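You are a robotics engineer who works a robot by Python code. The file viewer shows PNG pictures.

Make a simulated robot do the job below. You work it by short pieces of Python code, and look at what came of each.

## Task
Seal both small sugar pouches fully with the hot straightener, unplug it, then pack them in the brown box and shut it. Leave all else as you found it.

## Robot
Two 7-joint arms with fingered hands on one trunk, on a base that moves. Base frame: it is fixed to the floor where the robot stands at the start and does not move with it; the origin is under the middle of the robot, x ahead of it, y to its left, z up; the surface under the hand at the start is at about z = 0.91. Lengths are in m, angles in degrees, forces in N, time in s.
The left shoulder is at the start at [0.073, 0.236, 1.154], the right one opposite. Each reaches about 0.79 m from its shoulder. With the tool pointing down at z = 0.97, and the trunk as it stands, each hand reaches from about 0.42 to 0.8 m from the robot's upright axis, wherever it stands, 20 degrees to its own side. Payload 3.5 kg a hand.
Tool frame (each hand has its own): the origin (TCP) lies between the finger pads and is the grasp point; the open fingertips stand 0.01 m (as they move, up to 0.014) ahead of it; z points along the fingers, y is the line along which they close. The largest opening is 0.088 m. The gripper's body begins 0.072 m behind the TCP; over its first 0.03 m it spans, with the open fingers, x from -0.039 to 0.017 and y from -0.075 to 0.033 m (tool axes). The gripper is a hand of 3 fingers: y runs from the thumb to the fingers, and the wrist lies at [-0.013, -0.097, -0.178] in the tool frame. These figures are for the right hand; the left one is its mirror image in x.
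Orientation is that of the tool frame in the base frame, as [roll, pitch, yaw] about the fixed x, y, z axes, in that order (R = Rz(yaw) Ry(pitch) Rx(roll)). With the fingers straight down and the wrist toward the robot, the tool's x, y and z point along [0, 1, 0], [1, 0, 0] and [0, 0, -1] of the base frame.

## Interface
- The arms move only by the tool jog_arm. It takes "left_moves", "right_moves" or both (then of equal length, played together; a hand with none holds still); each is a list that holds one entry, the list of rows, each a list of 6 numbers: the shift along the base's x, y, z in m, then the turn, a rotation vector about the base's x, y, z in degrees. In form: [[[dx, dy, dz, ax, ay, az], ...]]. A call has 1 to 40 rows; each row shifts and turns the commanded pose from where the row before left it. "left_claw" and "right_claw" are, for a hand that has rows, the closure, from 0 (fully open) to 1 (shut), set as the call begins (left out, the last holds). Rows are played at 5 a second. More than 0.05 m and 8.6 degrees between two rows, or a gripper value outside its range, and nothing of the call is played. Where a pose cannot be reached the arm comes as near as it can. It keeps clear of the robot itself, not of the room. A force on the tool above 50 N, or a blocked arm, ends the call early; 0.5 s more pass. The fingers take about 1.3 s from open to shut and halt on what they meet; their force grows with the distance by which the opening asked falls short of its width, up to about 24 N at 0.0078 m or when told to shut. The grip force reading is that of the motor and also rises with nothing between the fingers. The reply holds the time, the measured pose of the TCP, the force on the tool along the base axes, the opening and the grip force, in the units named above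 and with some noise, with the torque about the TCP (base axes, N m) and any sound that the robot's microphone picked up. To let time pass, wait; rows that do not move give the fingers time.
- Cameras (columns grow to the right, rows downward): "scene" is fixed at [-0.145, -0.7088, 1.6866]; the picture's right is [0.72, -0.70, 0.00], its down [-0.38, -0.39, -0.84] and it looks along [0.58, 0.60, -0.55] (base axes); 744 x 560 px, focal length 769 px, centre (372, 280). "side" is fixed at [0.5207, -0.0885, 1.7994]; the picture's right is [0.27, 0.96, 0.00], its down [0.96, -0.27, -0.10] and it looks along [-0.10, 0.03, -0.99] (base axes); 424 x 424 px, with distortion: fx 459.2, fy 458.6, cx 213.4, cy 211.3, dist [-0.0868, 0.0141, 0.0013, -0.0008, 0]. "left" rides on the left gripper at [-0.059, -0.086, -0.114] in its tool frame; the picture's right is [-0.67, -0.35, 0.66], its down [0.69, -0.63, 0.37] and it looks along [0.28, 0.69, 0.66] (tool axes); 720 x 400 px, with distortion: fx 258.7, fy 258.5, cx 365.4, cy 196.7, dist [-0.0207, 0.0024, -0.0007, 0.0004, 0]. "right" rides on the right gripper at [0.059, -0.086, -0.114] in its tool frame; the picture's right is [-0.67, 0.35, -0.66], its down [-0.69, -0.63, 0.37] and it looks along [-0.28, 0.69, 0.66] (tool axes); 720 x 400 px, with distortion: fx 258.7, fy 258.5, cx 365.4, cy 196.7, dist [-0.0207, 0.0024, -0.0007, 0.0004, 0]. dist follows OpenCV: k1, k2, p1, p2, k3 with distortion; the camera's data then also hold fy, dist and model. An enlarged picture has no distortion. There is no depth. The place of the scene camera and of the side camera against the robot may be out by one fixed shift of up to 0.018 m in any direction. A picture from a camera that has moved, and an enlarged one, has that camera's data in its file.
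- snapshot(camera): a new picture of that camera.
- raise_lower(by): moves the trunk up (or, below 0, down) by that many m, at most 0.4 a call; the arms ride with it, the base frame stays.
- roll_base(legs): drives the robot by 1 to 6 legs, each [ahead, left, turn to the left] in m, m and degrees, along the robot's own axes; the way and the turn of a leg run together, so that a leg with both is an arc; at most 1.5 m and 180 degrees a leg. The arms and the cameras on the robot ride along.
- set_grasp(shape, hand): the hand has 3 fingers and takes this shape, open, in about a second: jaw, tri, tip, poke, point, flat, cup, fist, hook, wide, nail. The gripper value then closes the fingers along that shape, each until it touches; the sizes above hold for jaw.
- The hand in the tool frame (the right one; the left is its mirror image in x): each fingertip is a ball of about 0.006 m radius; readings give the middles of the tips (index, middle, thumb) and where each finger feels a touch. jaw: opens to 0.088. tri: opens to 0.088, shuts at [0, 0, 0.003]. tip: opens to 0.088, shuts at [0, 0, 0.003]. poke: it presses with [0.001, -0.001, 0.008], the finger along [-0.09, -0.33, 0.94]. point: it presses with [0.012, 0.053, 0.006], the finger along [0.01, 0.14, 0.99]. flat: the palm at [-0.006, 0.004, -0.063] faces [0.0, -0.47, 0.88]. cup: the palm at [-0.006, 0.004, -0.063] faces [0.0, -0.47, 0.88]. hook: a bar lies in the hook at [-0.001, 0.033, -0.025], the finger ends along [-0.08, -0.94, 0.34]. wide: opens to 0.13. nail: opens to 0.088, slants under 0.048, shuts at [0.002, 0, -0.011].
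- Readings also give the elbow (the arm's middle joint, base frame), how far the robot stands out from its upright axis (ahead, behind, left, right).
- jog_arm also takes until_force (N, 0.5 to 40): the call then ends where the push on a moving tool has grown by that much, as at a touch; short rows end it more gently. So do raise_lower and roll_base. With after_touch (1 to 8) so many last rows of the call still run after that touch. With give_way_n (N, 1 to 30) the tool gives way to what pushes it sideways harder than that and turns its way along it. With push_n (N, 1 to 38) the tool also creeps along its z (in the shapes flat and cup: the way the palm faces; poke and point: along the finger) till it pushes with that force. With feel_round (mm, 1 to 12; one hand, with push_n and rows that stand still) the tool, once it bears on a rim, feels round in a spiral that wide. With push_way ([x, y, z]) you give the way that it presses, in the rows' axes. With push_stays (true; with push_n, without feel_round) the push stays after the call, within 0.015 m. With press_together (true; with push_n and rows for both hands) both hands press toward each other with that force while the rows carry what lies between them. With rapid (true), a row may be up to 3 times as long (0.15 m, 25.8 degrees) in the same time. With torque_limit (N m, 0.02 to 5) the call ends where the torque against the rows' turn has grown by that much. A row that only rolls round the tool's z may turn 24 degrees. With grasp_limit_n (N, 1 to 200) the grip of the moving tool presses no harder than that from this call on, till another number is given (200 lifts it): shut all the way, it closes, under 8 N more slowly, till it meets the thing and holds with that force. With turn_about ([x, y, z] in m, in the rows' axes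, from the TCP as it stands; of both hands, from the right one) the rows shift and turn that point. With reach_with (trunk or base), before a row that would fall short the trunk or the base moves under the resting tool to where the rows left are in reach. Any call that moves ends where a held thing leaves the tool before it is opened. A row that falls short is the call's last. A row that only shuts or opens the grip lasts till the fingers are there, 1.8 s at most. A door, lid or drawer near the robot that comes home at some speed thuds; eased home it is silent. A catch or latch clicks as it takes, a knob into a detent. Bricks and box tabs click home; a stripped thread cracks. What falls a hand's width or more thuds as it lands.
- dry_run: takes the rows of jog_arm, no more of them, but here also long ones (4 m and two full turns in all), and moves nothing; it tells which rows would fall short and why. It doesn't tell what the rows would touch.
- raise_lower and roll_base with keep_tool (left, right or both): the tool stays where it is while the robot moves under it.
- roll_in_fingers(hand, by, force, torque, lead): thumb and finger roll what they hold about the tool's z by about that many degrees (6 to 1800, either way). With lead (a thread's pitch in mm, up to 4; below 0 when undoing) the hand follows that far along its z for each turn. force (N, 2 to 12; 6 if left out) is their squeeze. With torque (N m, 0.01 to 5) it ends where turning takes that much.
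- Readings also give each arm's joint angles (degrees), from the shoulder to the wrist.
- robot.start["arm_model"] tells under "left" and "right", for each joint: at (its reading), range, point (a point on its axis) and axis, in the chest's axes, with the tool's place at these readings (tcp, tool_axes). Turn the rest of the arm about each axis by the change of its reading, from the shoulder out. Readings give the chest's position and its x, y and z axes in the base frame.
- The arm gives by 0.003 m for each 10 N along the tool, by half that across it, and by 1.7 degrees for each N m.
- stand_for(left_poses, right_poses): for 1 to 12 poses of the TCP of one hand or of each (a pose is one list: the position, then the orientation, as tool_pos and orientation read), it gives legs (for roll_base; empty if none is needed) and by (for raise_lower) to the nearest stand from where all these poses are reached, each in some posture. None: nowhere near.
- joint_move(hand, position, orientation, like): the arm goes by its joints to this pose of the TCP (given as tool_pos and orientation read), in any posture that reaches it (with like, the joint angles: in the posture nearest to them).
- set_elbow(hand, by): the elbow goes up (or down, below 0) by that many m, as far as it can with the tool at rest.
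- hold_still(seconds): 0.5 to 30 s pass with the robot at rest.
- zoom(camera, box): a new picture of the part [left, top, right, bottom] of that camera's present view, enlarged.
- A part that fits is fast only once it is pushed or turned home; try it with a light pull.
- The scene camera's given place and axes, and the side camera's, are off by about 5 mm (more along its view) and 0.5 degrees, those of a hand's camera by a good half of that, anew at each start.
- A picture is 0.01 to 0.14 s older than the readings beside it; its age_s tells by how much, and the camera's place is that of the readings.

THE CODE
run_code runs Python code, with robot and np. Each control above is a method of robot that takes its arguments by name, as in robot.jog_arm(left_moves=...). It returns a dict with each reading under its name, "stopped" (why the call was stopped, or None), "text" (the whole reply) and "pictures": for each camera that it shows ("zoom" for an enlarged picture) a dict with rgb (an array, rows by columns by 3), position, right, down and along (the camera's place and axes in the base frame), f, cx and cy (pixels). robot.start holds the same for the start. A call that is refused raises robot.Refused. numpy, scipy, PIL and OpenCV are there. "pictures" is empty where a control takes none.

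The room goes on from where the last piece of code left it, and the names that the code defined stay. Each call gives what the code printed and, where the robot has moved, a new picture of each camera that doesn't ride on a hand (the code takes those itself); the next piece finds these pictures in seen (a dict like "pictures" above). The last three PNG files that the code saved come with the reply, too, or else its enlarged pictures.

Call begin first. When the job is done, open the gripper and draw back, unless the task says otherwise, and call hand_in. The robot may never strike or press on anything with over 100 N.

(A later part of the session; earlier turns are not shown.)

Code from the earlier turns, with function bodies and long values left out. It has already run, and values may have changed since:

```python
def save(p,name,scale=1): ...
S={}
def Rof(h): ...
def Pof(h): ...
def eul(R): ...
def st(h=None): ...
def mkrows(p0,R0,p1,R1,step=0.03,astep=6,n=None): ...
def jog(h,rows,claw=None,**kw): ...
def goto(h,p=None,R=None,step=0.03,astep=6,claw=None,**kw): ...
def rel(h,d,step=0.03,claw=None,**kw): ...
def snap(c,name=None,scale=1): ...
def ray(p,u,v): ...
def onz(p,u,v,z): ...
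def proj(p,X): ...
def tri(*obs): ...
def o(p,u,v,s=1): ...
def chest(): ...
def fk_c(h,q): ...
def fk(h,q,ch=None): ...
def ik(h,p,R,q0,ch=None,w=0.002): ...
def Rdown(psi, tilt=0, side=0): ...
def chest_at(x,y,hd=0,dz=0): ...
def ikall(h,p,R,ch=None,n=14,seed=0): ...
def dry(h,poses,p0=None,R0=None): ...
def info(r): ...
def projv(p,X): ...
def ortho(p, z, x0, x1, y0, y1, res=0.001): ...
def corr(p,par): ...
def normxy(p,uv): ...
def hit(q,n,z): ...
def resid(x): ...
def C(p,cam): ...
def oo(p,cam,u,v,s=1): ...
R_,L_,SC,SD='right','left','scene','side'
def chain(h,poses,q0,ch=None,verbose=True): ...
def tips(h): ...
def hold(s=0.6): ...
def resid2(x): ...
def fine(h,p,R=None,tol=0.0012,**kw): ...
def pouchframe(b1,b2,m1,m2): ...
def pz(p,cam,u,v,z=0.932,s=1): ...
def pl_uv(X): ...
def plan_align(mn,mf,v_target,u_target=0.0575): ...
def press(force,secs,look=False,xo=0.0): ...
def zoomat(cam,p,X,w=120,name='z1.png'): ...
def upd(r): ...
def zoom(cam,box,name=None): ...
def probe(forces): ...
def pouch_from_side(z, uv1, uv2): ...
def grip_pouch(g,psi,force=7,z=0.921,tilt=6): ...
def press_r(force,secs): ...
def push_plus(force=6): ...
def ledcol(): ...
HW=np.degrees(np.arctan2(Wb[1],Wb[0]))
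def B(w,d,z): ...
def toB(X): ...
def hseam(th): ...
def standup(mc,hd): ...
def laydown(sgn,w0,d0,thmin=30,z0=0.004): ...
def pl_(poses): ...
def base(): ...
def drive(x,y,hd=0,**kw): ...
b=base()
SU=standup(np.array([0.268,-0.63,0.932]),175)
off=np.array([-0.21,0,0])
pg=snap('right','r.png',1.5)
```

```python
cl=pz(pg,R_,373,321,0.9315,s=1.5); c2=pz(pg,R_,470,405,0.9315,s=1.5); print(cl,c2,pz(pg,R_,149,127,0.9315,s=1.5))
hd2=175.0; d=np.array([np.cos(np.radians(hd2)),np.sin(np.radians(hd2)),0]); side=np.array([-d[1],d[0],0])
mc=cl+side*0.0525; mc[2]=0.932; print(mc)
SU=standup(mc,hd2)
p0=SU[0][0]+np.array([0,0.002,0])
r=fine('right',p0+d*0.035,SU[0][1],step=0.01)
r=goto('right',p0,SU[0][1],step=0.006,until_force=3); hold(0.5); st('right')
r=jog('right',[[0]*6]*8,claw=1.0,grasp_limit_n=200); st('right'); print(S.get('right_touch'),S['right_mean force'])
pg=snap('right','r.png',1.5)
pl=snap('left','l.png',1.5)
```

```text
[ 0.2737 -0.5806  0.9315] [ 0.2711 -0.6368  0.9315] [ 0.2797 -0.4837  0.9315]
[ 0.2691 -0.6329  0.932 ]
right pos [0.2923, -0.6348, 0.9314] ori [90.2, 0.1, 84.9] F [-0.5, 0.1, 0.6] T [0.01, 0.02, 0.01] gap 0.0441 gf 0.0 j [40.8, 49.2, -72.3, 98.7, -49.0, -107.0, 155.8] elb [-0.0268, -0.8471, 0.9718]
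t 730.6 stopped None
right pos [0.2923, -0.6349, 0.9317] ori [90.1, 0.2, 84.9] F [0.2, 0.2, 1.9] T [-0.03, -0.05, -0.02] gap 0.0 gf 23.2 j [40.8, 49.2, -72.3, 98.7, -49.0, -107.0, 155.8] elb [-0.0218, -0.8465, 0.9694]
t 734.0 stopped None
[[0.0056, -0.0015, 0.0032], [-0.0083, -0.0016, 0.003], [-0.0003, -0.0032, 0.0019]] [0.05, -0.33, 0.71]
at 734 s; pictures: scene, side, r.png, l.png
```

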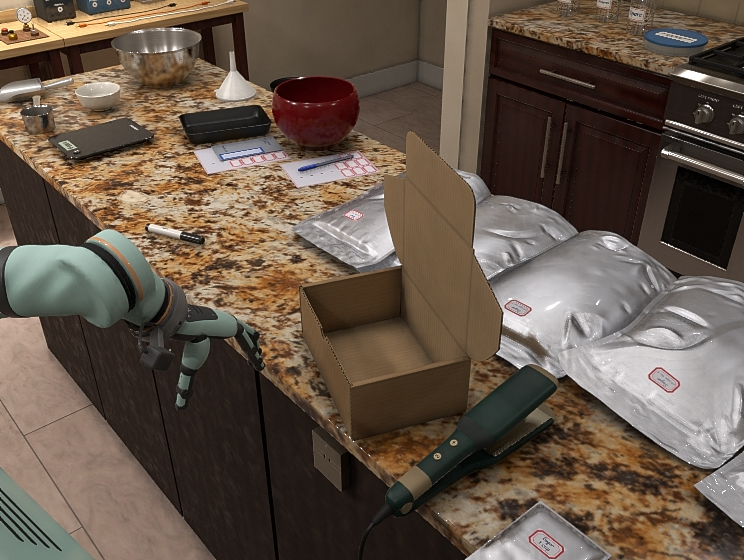

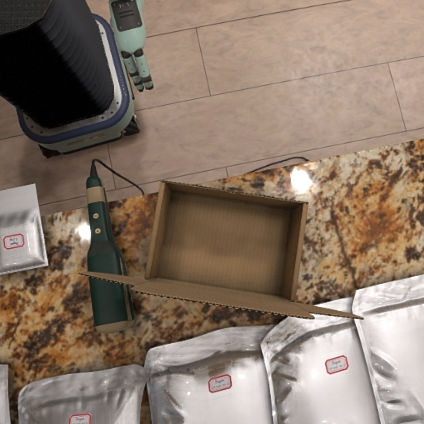

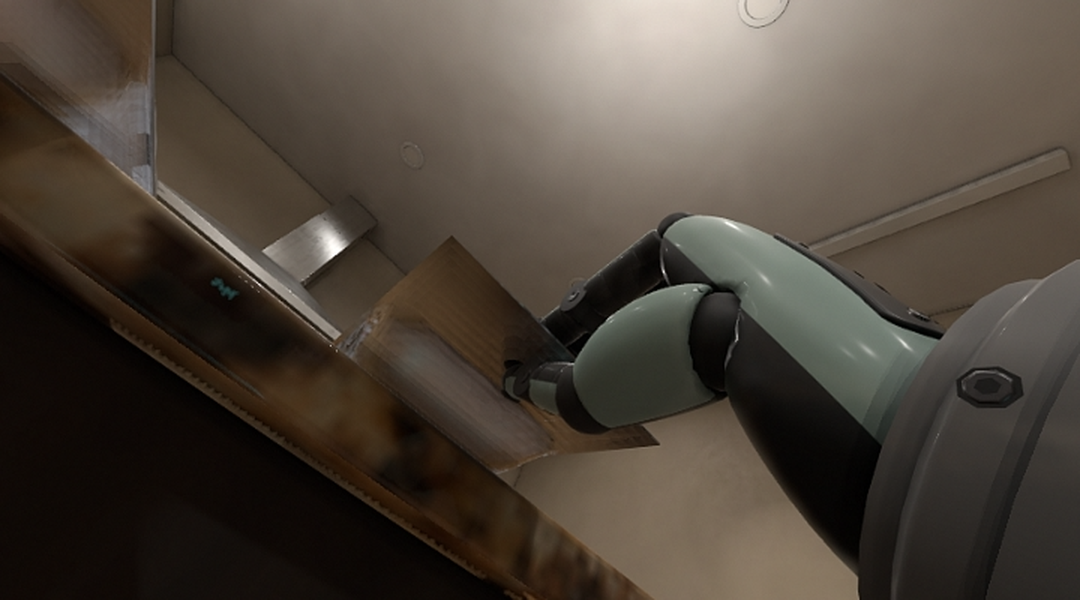

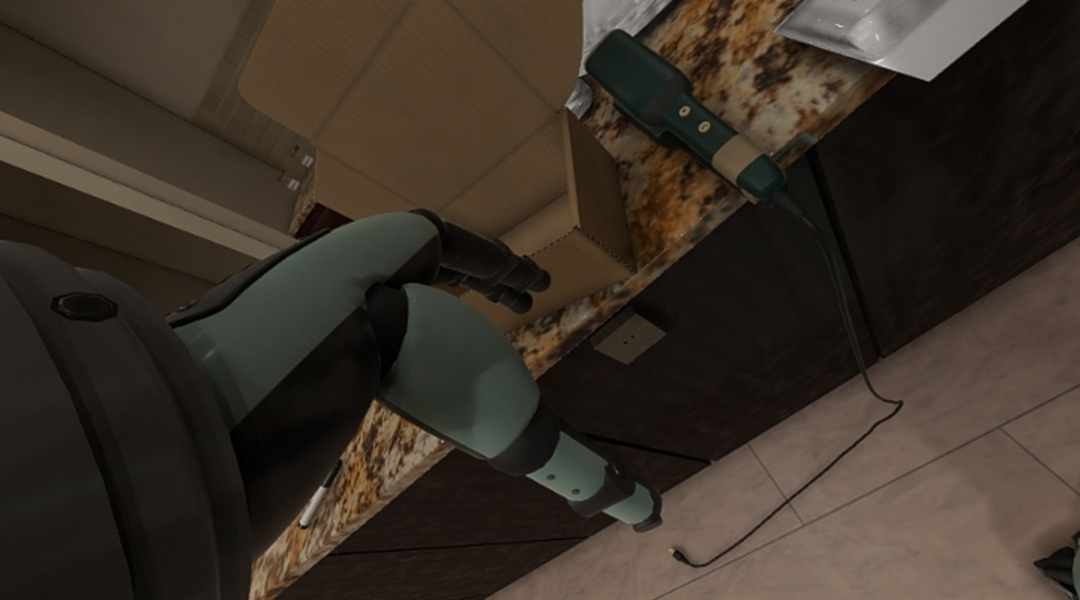

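```python
def follow(h,poses,step=0.008,astep=3,**kw):
    p0,R0=Pof(h),Rof(h); rows=[]
    for p,R in poses:
        rows+=mkrows(p0,R0,np.array(p),R,step,astep); p0,R0=np.array(p),R
    r=None
    for i in range(0,len(rows),40):
        r=jog(h,rows[i:i+40],**kw)
        if r['stopped'] or 'out of reach' in r['text']: break
    return r
r=follow('right',SU[1:5]); hold(0.5); st('right'); print(S['right_mean force'],S.get('right_touch'))
pg=snap('right','r1.png',1.0)
if not r['stopped']:
    r=follow('right',SU[5:]); 
    r=rel('right',[-0.01,0,0.02],step=0.005); hold(1.0); st('right'); print(S['right_mean force'],S.get('right_touch'))
pg=snap('right','r.png',1.5)
```

```text
right pos [0.322, -0.6373, 1.0055] ori [129.7, -0.4, 85.0] F [0.5, 0.3, -0.3] T [-0.05, -0.03, 0.07] gap 0.0 gf 24.2 j [55.7, 66.0, -60.6, 126.0, 9.4, -89.5, 120.9] elb [-0.001, -0.892, 1.0813]
t 738.1 stopped None
[0.53, -0.3, -0.82] [[0.0045, -0.0026, 0.0029], [-0.0075, -0.0007, 0.0022], [0.0013, -0.0029, 0.0017]]
right pos [0.4176, -0.6456, 1.0706] ori [180.0, 0.3, 85.3] F [-0.3, -1.1, -1.1] T [0.0, -0.03, -0.02] gap 0.0 gf 23.9 j [89.9, 54.5, -57.7, 75.1, 91.5, -92.3, 71.8] elb [0.0837, -0.8064, 1.1836]
t 745.2 stopped None
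[-0.07, -0.31, -2.32] [[0.006, -0.0011, 0.0033], [-0.0095, -0.0019, 0.0028], [0.0012, -0.0019, 0.0025]]
at 745 s; pictures: scene, side, r1.png, r.png
```

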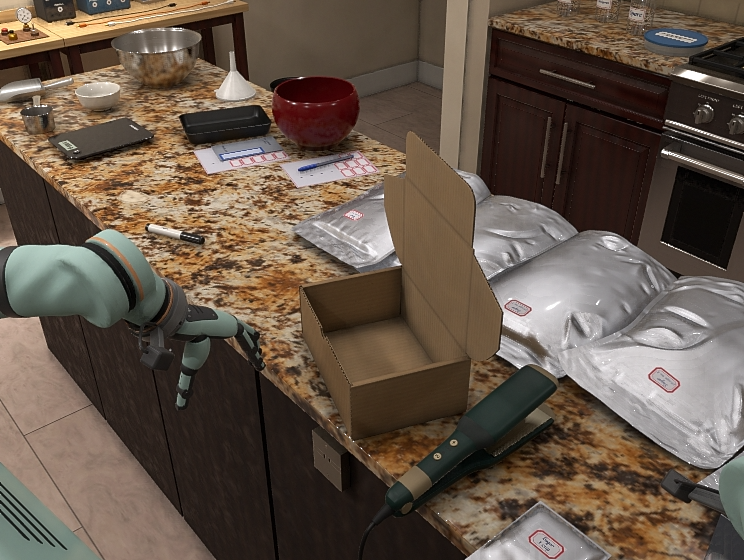

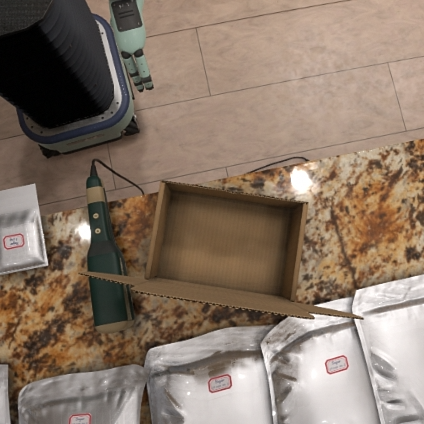

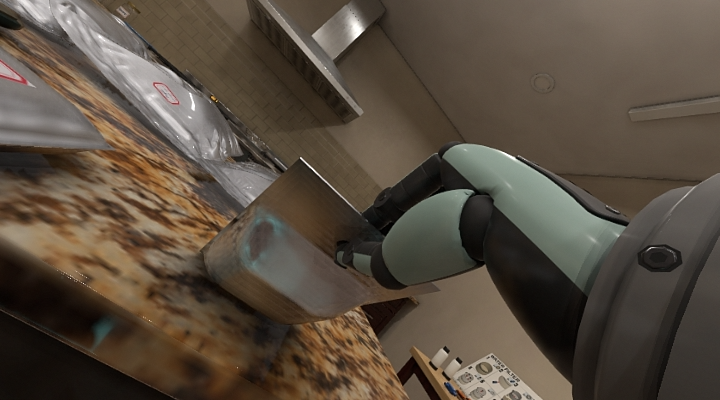

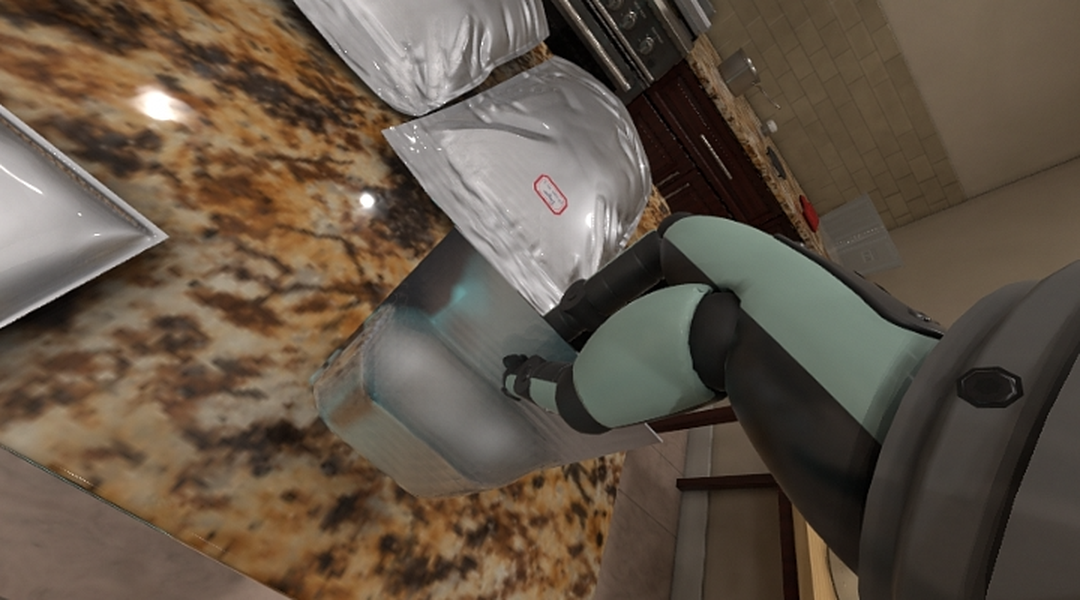

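```python
r=goto('right',[0.40,-0.66,1.19],Rdown(20),step=0.012,astep=3)
drive(-0.12,-0.42,keep_tool='right'); st('right')
r=goto('right',[0.40,-0.70,1.19],Rdown(HW),step=0.012,astep=3); st('right')
drive(-0.12,0.16); hold(0.8); st(); print(S['right_mean force'])
pg=snap('right','r.png',1.5)
```

```text
base [-0.1175, -0.42, -0.0]
right pos [0.4017, -0.6625, 1.1914] ori [-179.9, 0.0, 109.7] F [0.0, -0.2, -1.9] T [0.01, -0.01, 0.01] gap 0.0 gf 23.9 j [93.0, 78.4, -46.5, 101.4, 122.6, -100.9, 59.3] elb [0.1308, -0.8864, 1.2365]
t 751.2 stopped None
right pos [0.4002, -0.7, 1.1899] ori [-179.8, -0.1, 155.8] F [0.1, 0.6, -2.0] T [0.02, -0.01, 0.0] gap 0.0 gf 24.0 j [85.4, 73.9, -36.4, 80.9, 150.9, -113.3, 7.3] elb [0.1457, -0.88, 1.2128]
t 754.9 stopped None
base [-0.1182, 0.1603, -0.1]
left pos [0.3155, 0.4581, 1.1161] ori [179.9, -0.2, 89.5] F [0.0, -0.6, 0.8] T [0.04, -0.02, -0.02] gap 0.0833 gf 0.0 j [82.5, 103.2, -49.5, 129.8, 113.3, -87.4, 79.0] elb [0.0191, 0.6733, 1.2517]
right pos [0.4005, -0.1222, 1.1897] ori [-179.9, 0.1, 155.5] F [-0.5, -0.2, -2.1] T [0.0, -0.02, -0.02] gap 0.0 gf 23.5 j [85.5, 73.8, -36.5, 80.8, 150.8, -113.4, 7.4] elb [0.1469, -0.3053, 1.212]
t 759.5 stopped None
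[-0.13, -0.12, -2.23]
at 759 s; pictures: scene, side, r.png
```

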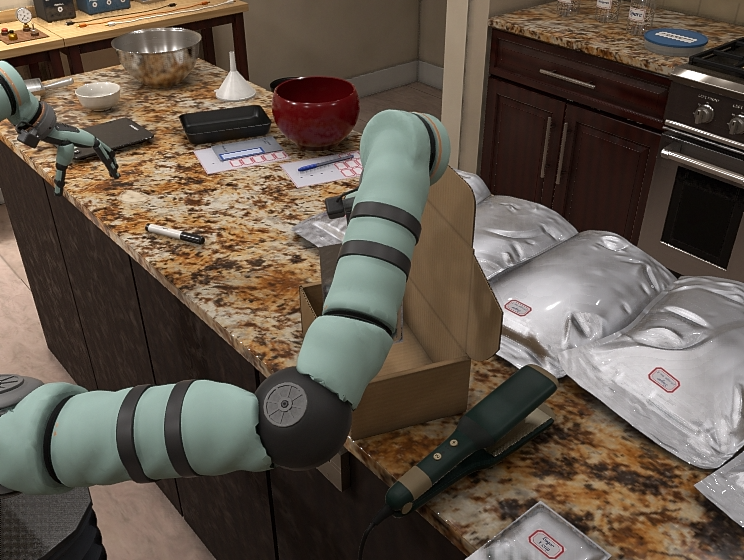

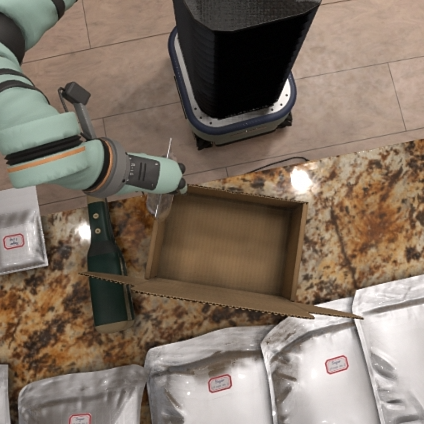

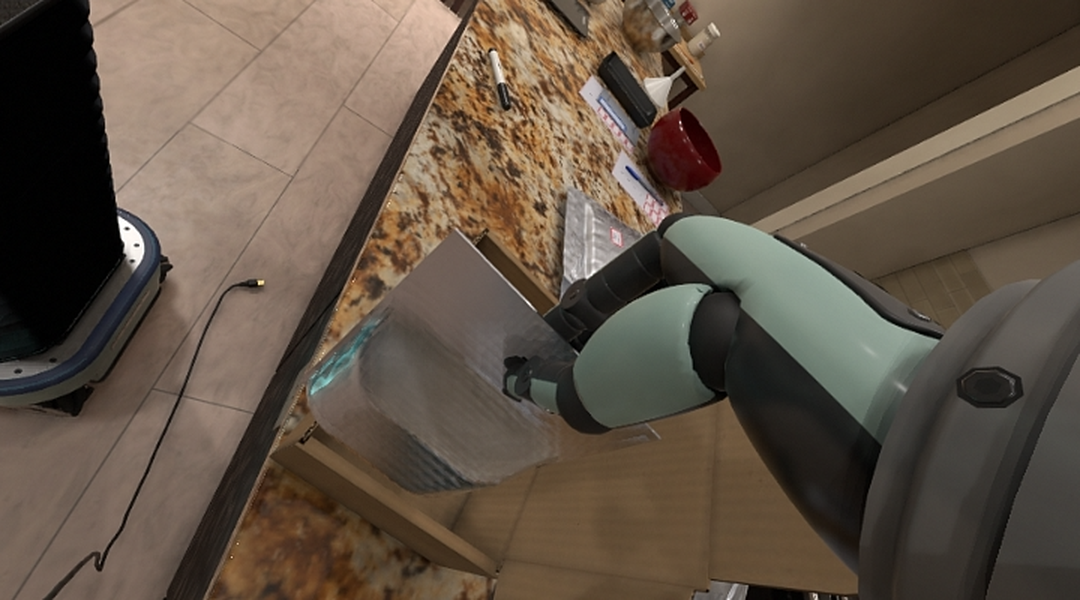

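```python
drive(-0.075,0.16)
LD=laydown(1,-0.095,0.004,thmin=30,z0=0.004)
dry('right',[(B(-0.085,0.004,0.27),Rdown(HW))]+LD)
r=goto('right',B(-0.082,0.004,0.27),Rdown(HW),step=0.012); hold(0.6); st('right')
r=goto('right',B(-0.082,0.004,0.165),Rdown(HW),step=0.008,until_force=3); hold(0.6); st('right'); print(toB(Pof('right')),S['right_mean force'])
pg=snap('right','r.png',1.5)
zg2=zoom('side',[120,160,320,360],None); save(zg2,'z3.png',2)
```

```text
base [-0.0751, 0.1638, 0.1]
9 every row is in reach
right fingertips at the last pose, as now bent (base frame): [[0.498, -0.034, 0.987], [0.51, -0.04, 0.987], [0.501, -0.039, 0.993]]
right pos [0.4595, -0.1321, 1.1809] ori [-179.9, 0.0, 155.6] F [0.0, -0.5, -2.6] T [0.05, 0.02, 0.0] gap 0.0 gf 24.2 j [85.2, 71.8, -36.7, 76.2, 149.4, -114.1, 4.2] elb [0.198, -0.2995, 1.2044]
t 762.4 stopped None
right pos [0.4621, -0.1334, 1.0751] ori [-179.9, 0.0, 155.6] F [0.4, -0.3, -2.5] T [0.03, 0.0, 0.04] gap 0.0 gf 23.8 j [67.4, 71.8, -32.0, 85.8, 138.4, -99.7, -5.6] elb [0.1788, -0.3161, 1.1464]
t 767.6 stopped None
[-0.0823  0.0037  0.1651] [0.14, 0.17, -2.4]
at 768 s; pictures: scene, side, r.png, z3.png
```

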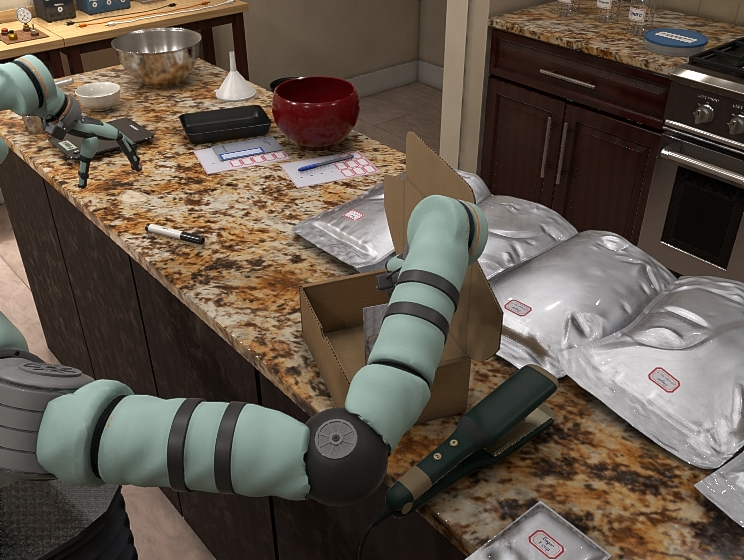

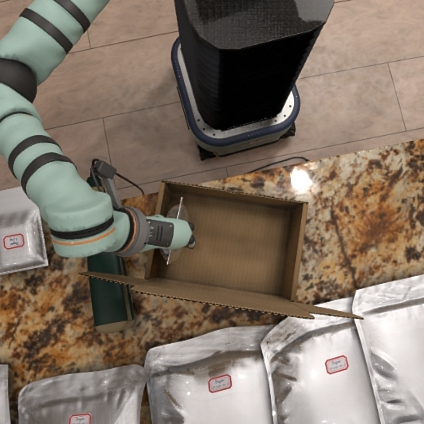

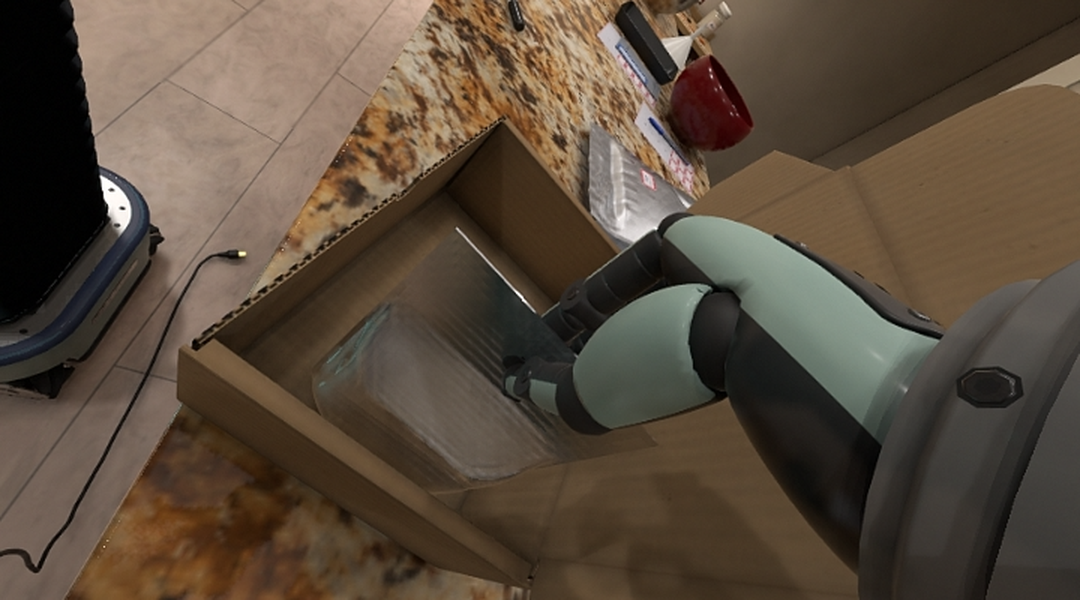

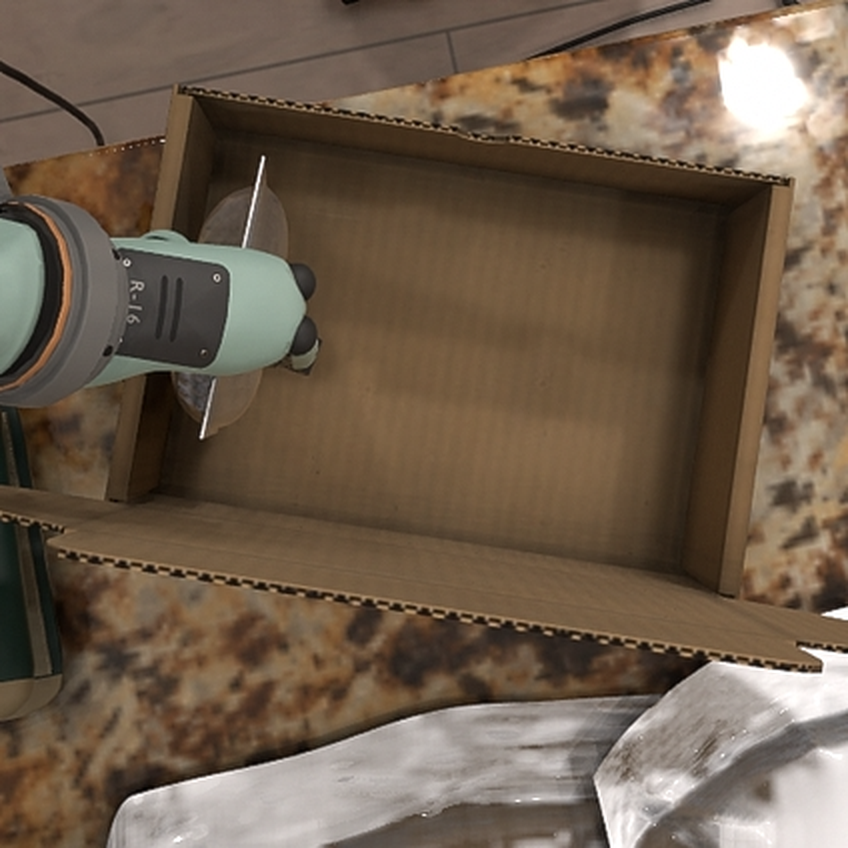

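```python
import inspect
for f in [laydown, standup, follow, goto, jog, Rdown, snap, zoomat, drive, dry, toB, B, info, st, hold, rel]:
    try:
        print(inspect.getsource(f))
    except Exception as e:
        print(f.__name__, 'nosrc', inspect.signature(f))
hold(0.5)
print(S['text'])
print(len(LD))
for p,R in LD: print(np.round(B(p),3) if False else np.round(p,3), np.round(eul(R),1))
snap('scene','a.png'); snap('side','b.png'); snap('right','c.png')
```

```text
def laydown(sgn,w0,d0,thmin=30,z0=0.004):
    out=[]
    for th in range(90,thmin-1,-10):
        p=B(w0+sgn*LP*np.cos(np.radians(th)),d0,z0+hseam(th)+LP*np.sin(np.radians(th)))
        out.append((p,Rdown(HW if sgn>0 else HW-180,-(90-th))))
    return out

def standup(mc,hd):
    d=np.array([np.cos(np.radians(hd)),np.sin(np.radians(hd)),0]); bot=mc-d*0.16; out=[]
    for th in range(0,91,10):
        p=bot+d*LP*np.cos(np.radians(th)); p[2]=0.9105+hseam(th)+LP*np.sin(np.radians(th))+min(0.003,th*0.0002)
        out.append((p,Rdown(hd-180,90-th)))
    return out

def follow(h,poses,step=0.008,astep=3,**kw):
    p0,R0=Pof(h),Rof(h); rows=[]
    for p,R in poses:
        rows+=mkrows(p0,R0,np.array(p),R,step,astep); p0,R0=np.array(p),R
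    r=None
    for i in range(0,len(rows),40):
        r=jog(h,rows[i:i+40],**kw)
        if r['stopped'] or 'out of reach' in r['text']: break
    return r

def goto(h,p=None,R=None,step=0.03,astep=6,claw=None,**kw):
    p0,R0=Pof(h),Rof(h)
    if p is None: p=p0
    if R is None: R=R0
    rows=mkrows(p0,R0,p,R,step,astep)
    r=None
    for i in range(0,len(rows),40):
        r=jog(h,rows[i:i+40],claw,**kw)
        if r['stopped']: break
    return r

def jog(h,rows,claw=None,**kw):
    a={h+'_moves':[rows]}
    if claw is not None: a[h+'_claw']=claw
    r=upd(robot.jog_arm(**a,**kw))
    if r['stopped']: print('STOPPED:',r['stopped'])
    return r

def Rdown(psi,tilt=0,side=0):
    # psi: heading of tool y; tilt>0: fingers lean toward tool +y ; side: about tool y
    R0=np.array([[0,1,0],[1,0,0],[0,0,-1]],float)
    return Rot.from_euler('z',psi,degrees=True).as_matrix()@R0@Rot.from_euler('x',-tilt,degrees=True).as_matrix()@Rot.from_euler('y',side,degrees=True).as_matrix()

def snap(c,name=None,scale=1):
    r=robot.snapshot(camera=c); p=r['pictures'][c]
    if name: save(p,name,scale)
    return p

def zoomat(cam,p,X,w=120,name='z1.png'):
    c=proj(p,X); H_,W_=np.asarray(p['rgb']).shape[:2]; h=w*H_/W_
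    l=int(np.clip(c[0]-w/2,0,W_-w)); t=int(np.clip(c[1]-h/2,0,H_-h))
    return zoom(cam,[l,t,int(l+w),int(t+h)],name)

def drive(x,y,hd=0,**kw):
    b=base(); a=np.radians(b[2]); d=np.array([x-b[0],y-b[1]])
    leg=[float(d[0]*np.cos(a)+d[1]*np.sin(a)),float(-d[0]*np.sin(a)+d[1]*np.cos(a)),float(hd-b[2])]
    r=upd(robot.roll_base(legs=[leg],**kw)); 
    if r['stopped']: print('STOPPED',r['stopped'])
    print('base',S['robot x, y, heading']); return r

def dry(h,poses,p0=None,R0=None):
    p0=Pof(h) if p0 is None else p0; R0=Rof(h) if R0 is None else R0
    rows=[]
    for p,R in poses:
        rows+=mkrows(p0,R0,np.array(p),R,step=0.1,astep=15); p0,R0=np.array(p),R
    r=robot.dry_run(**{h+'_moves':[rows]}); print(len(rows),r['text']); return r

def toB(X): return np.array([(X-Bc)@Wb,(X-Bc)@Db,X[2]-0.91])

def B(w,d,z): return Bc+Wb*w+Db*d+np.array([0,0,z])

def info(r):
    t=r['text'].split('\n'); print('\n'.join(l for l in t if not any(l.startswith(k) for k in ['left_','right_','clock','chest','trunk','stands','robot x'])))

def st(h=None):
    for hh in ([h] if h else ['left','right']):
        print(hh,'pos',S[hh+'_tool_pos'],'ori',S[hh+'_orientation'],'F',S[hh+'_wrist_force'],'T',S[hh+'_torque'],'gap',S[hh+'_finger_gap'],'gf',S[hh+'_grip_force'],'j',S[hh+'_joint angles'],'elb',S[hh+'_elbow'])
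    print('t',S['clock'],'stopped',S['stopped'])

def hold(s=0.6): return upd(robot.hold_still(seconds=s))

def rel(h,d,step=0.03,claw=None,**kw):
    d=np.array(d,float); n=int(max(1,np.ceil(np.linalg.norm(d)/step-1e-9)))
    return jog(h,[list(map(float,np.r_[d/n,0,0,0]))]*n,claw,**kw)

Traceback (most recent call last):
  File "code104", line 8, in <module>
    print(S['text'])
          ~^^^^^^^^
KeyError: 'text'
at 768 s; pictures: scene, side
```

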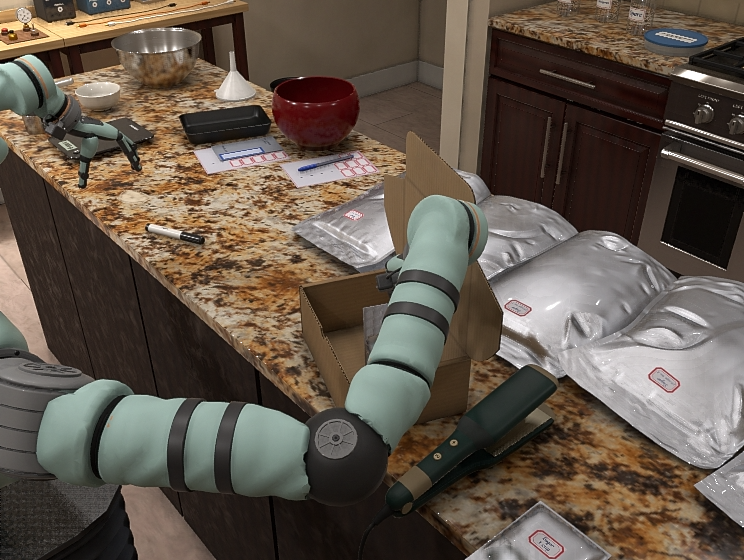

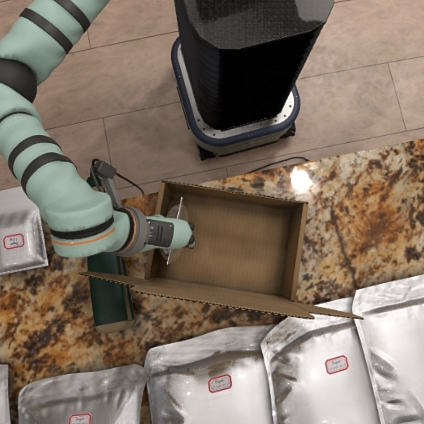

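```python
st('right')
for p,R in LD: print(np.round(toB(p),3), np.round(eul(R),1))
r=follow('right',LD[:1]); hold(0.6); st('right')
r=follow('right',LD[1:4]); hold(0.6); st('right')
p=snap('right','c.png'); zoom('side',[130,160,330,360],'b.png')
```

```text
right pos [0.4621, -0.1334, 1.0751] ori [-179.9, 0.0, 155.6] F [0.8, 0.2, -2.5] T [-0.01, -0.03, 0.01] gap 0.0 gf 23.8 j [67.4, 71.8, -32.0, 85.8, 138.4, -99.7, -5.6] elb [0.1788, -0.3161, 1.1464]
t 768.1 stopped None
[-0.095  0.004  0.142] [180.    0.  155.8]
[-0.071  0.004  0.14 ] [-170.     0.   155.8]
[-0.048  0.004  0.134] [-160.     0.   155.8]
[-0.026  0.004  0.124] [-150.     0.   155.8]
[-0.006  0.004  0.11 ] [-140.     0.   155.8]
[0.011 0.004 0.095] [-130.     0.   155.8]
[0.025 0.004 0.079] [-120.    -0.   155.8]
right pos [0.4569, -0.1445, 1.0512] ori [179.5, 0.2, 156.2] F [0.3, 0.0, -2.7] T [0.07, 0.0, 0.04] gap 0.0 gf 24.1 j [62.3, 72.6, -30.2, 86.8, 137.4, -97.0, -9.8] elb [0.1691, -0.3253, 1.1354]
t 770.0 stopped None
right pos [0.486, -0.0822, 1.0349] ori [-149.7, 0.2, 155.7] F [0.2, -0.5, -1.3] T [0.03, -0.06, -0.02] gap 0.0 gf 24.3 j [87.5, 54.5, -56.3, 74.2, 131.9, -120.3, 13.8] elb [0.2581, -0.23, 1.1724]
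t 773.6 stopped None
at 774 s; pictures: scene, side, c.png, b.png
```

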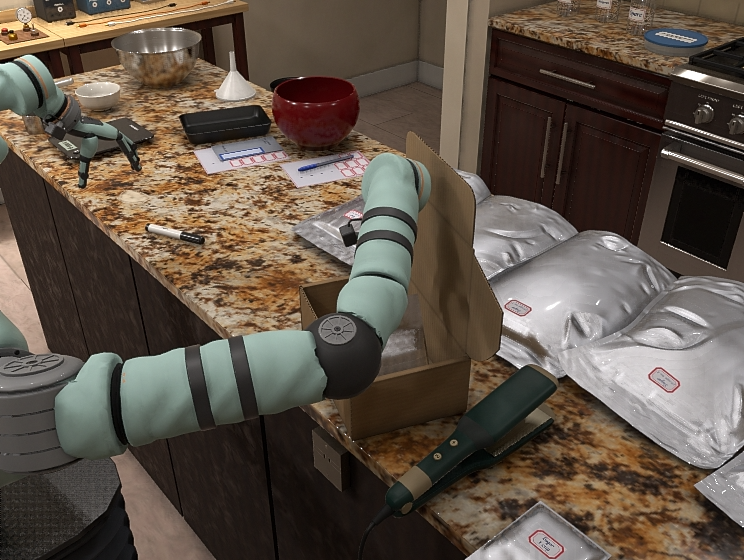

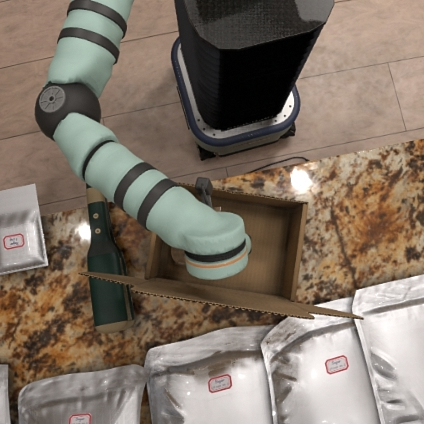

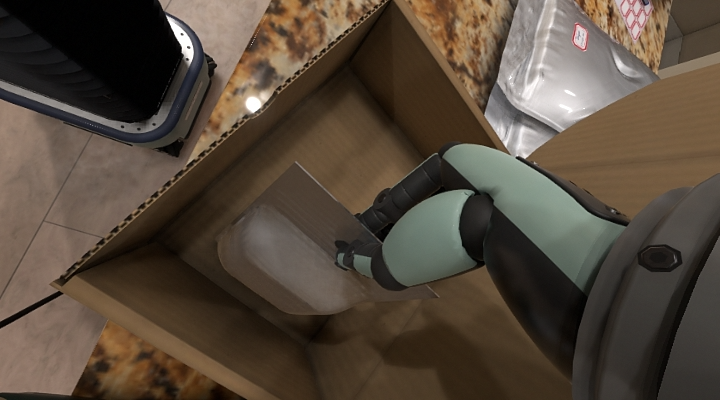

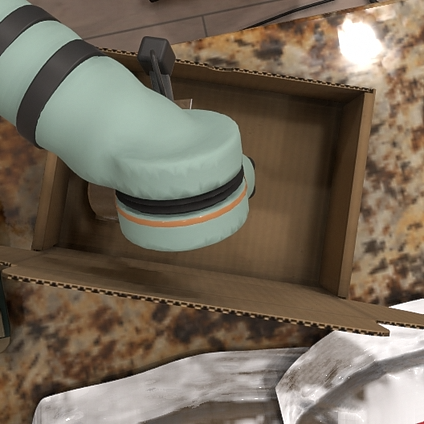

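```python
r=follow('right',LD[4:6]); hold(0.6); st('right')
p=snap('right','c.png'); zoom('side',[130,160,330,360],'b.png')
```

```text
right pos [0.5008, -0.0494, 1.0044] ori [-130.0, 0.0, 155.8] F [0.1, 0.7, -1.1] T [0.03, -0.05, 0.01] gap 0.0 gf 24.1 j [95.4, 37.1, -70.3, 54.8, 133.4, -132.9, 19.6] elb [0.2939, -0.1381, 1.176]
t 776.7 stopped None
at 777 s; pictures: scene, side, c.png, b.png
```

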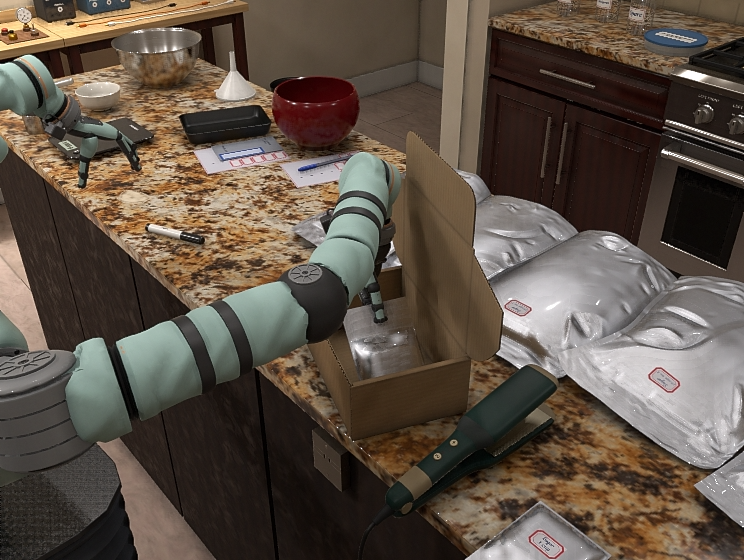

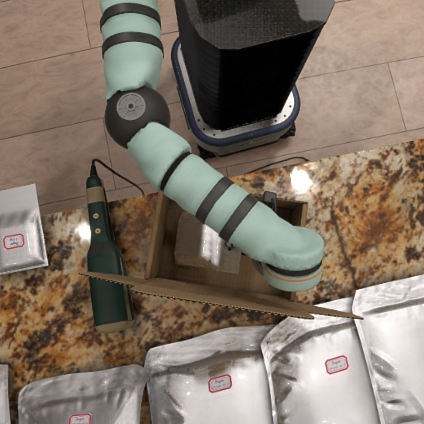

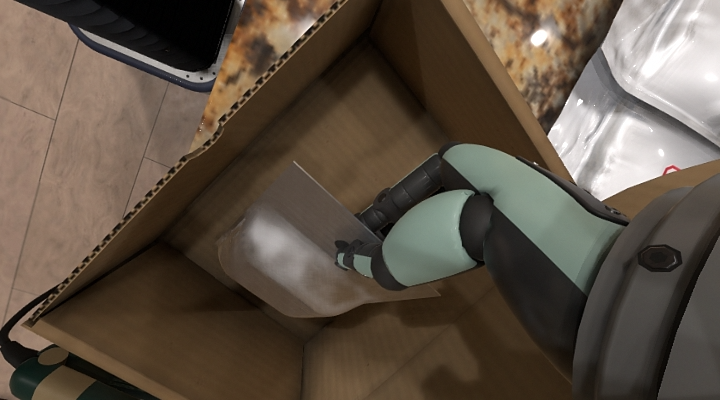

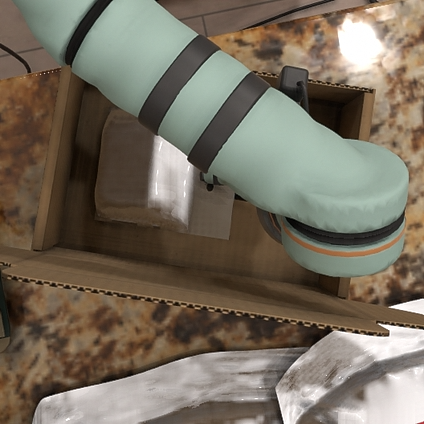

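```python
r=jog('right',[[0,0,0,0,0,0]]*3,claw=0.72); st('right'); print(S['right_fingertips'] if 'right_fingertips' in S else [k for k in S if k.startswith('right')])
r=follow('right',[(B(0.028,0.004,0.074),Rdown(HW,-42)),(B(0.04,0.004,0.055),Rdown(HW,-28))],until_force=6); hold(0.5); st('right')
p=snap('right','c.png'); zoom('side',[130,160,330,360],'b.png')
```

```text
right pos [0.5008, -0.0494, 1.0045] ori [-129.9, -0.1, 155.7] F [-0.1, 1.6, -1.7] T [-0.02, 0.01, -0.01] gap 0.0241 gf 0.0 j [95.4, 37.0, -70.3, 54.7, 133.5, -133.0, 19.6] elb [0.2964, -0.1366, 1.1765]
t 778.4 stopped None
[[0.0049, 0.0198, 0.0046], [-0.0091, 0.0185, 0.0038], [-0.0008, -0.0182, 0.0031]]
right pos [0.5118, -0.0221, 0.9671] ori [-152.1, -0.1, 155.7] F [-1.1, 0.1, -0.1] T [0.0, -0.03, -0.03] gap 0.024 gf 0.1 j [83.7, 43.0, -56.5, 66.6, 120.0, -109.7, 8.6] elb [0.2803, -0.1855, 1.1339]
t 781.5 stopped None
at 782 s; pictures: scene, side, c.png, b.png
```

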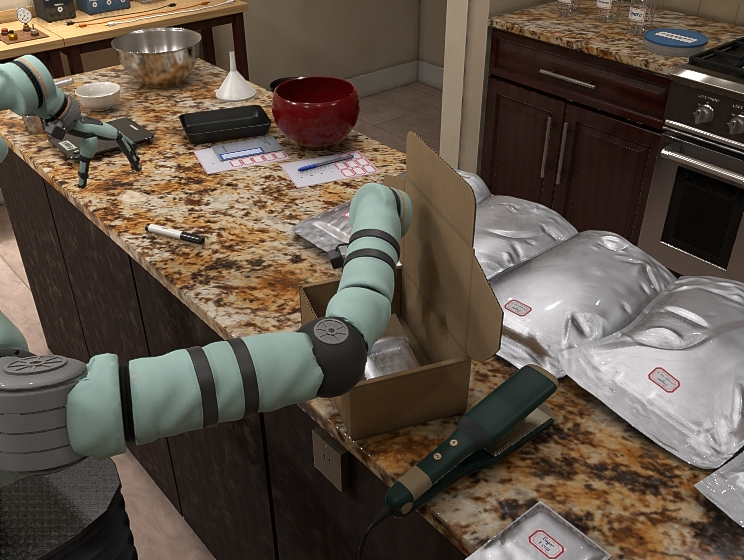

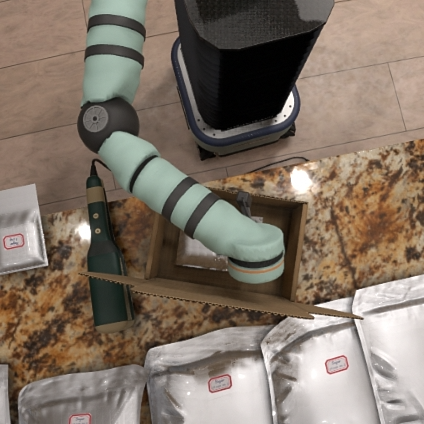

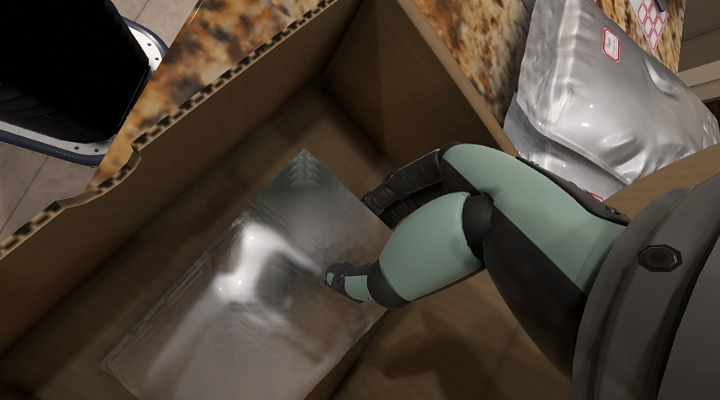

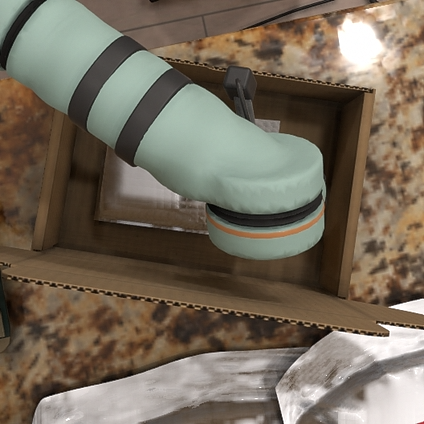

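```python
r=follow('right',[(B(0.058,0.004,0.048),Rdown(HW,-10))],until_force=5); hold(0.5); st('right')
p=snap('right','c.png'); zoom('side',[130,160,330,360],'b.png')
```

```text
right pos [0.5206, -0.0048, 0.9549] ori [-169.8, 0.0, 155.8] F [0.2, 0.1, 0.7] T [0.04, -0.03, -0.02] gap 0.0235 gf 0.0 j [74.0, 46.4, -46.3, 73.7, 114.6, -93.4, -1.0] elb [0.2604, -0.2191, 1.0978]
t 783.7 stopped None
at 784 s; pictures: scene, side, c.png, b.png
```

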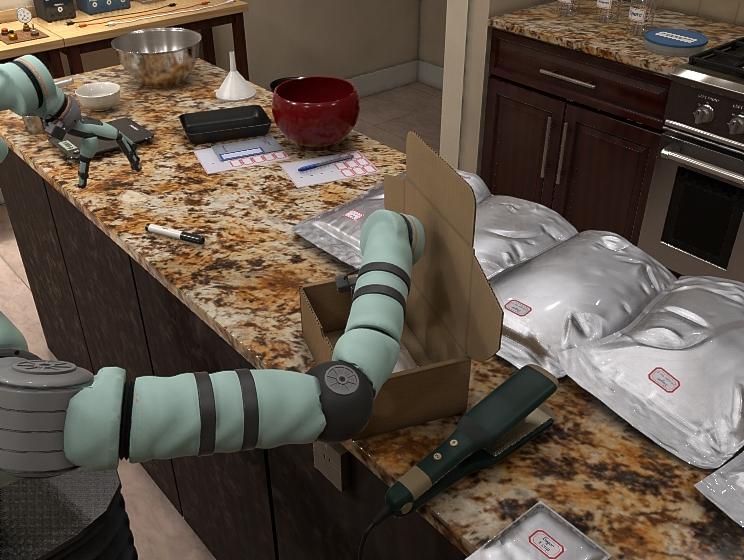

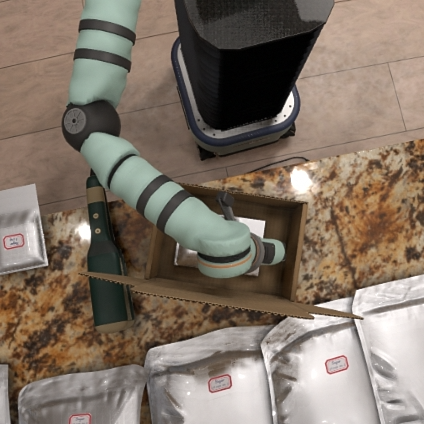

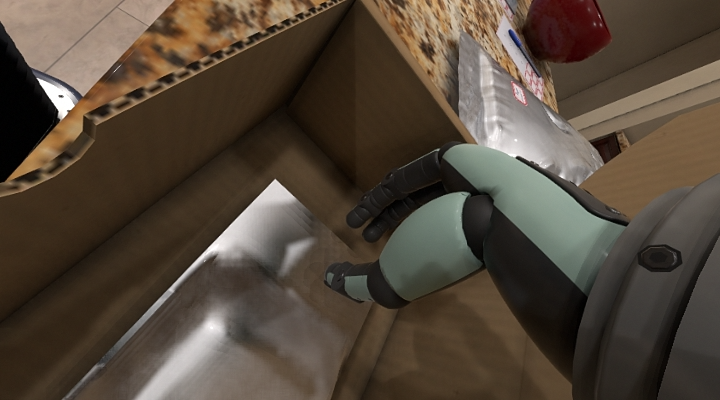

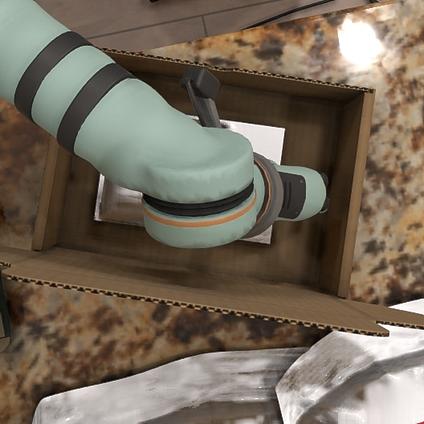

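```python
r=follow('right',[(B(0.05,0.0,0.10),Rdown(HW,-5)),(B(0.03,-0.02,0.19),Rdown(HW,0))],step=0.02); 
r=goto('right',B(-0.10,-0.12,0.24),Rdown(35,0),claw=0.5); st('right')
ps=snap('side'); zoom('side',[130,160,330,360],'b.png'); p=snap('right','c.png')
```

```text
right pos [0.3407, -0.0957, 1.1512] ori [179.6, 0.3, 124.6] F [-0.4, 0.1, -0.9] T [0.02, -0.01, -0.01] gap 0.0416 gf 0.1 j [72.1, 97.9, -31.1, 122.9, 131.7, -84.5, 41.5] elb [0.0747, -0.3584, 1.2328]
t 788.3 stopped None
at 788 s; pictures: scene, side, b.png, c.png
```

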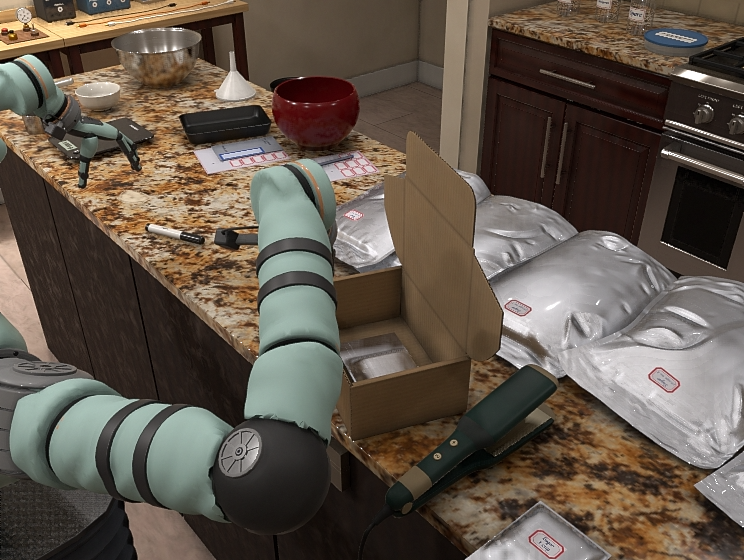

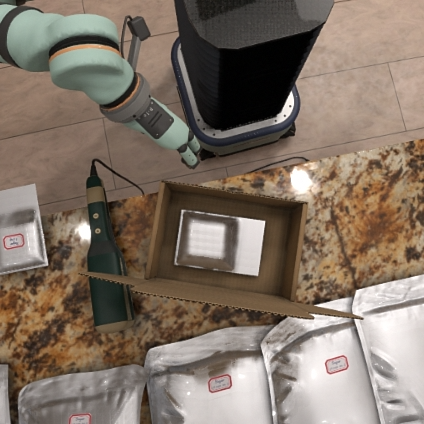

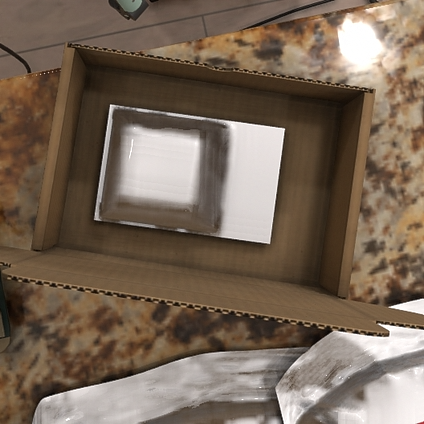

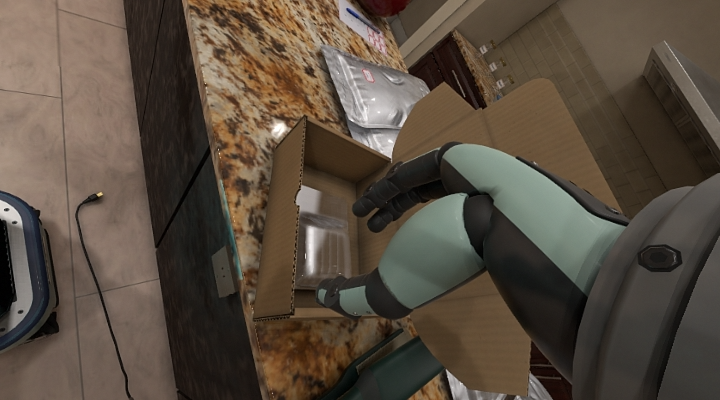

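```python
z1=zoom('side',[215,205,285,275],'z1.png')
z2=zoom('side',[0,180,90,270],'z2.png')
z3=zoomat('right',p,B(0.03,0,0.02),w=160,name='z3.png')
for u,v in [(110,105),(285,128),(271,243),(94,219)]:
    print(np.round(toB(pz(ps,SD,130+u*200/424,160+v*200/424,0.93,1)),4))
```

```text
[-0.0914 -0.0485  0.02  ]
[ 0.0668 -0.0516  0.02  ]
[0.0688 0.0516 0.02  ]
[-0.0895  0.0542  0.02  ]
at 788 s; pictures: z1.png, z2.png, z3.png
```

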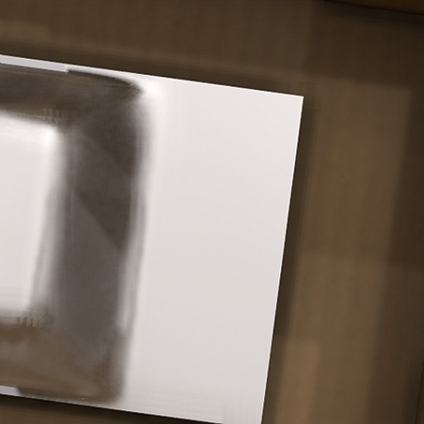

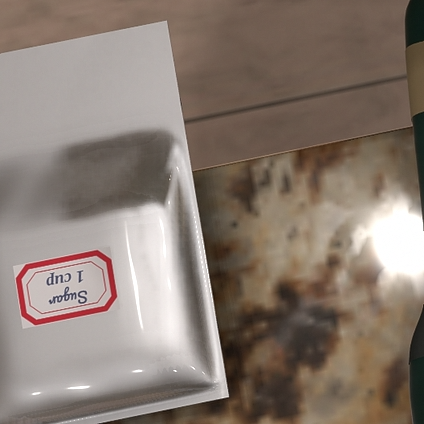

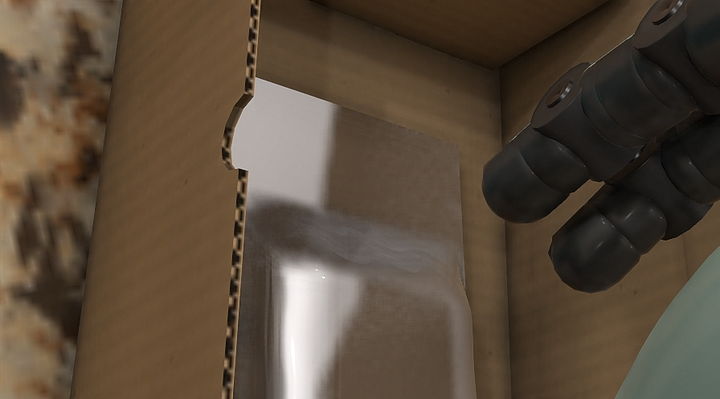

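```python
z1=zoom('side',[140,300,280,424],'z1.png')
z2=zoom('scene',[540,330,744,484],'z2.png')
z3=zoom('side',[60,160,160,340],'z3.png')
```

```text
at 788 s; pictures: z1.png, z2.png, z3.png
```

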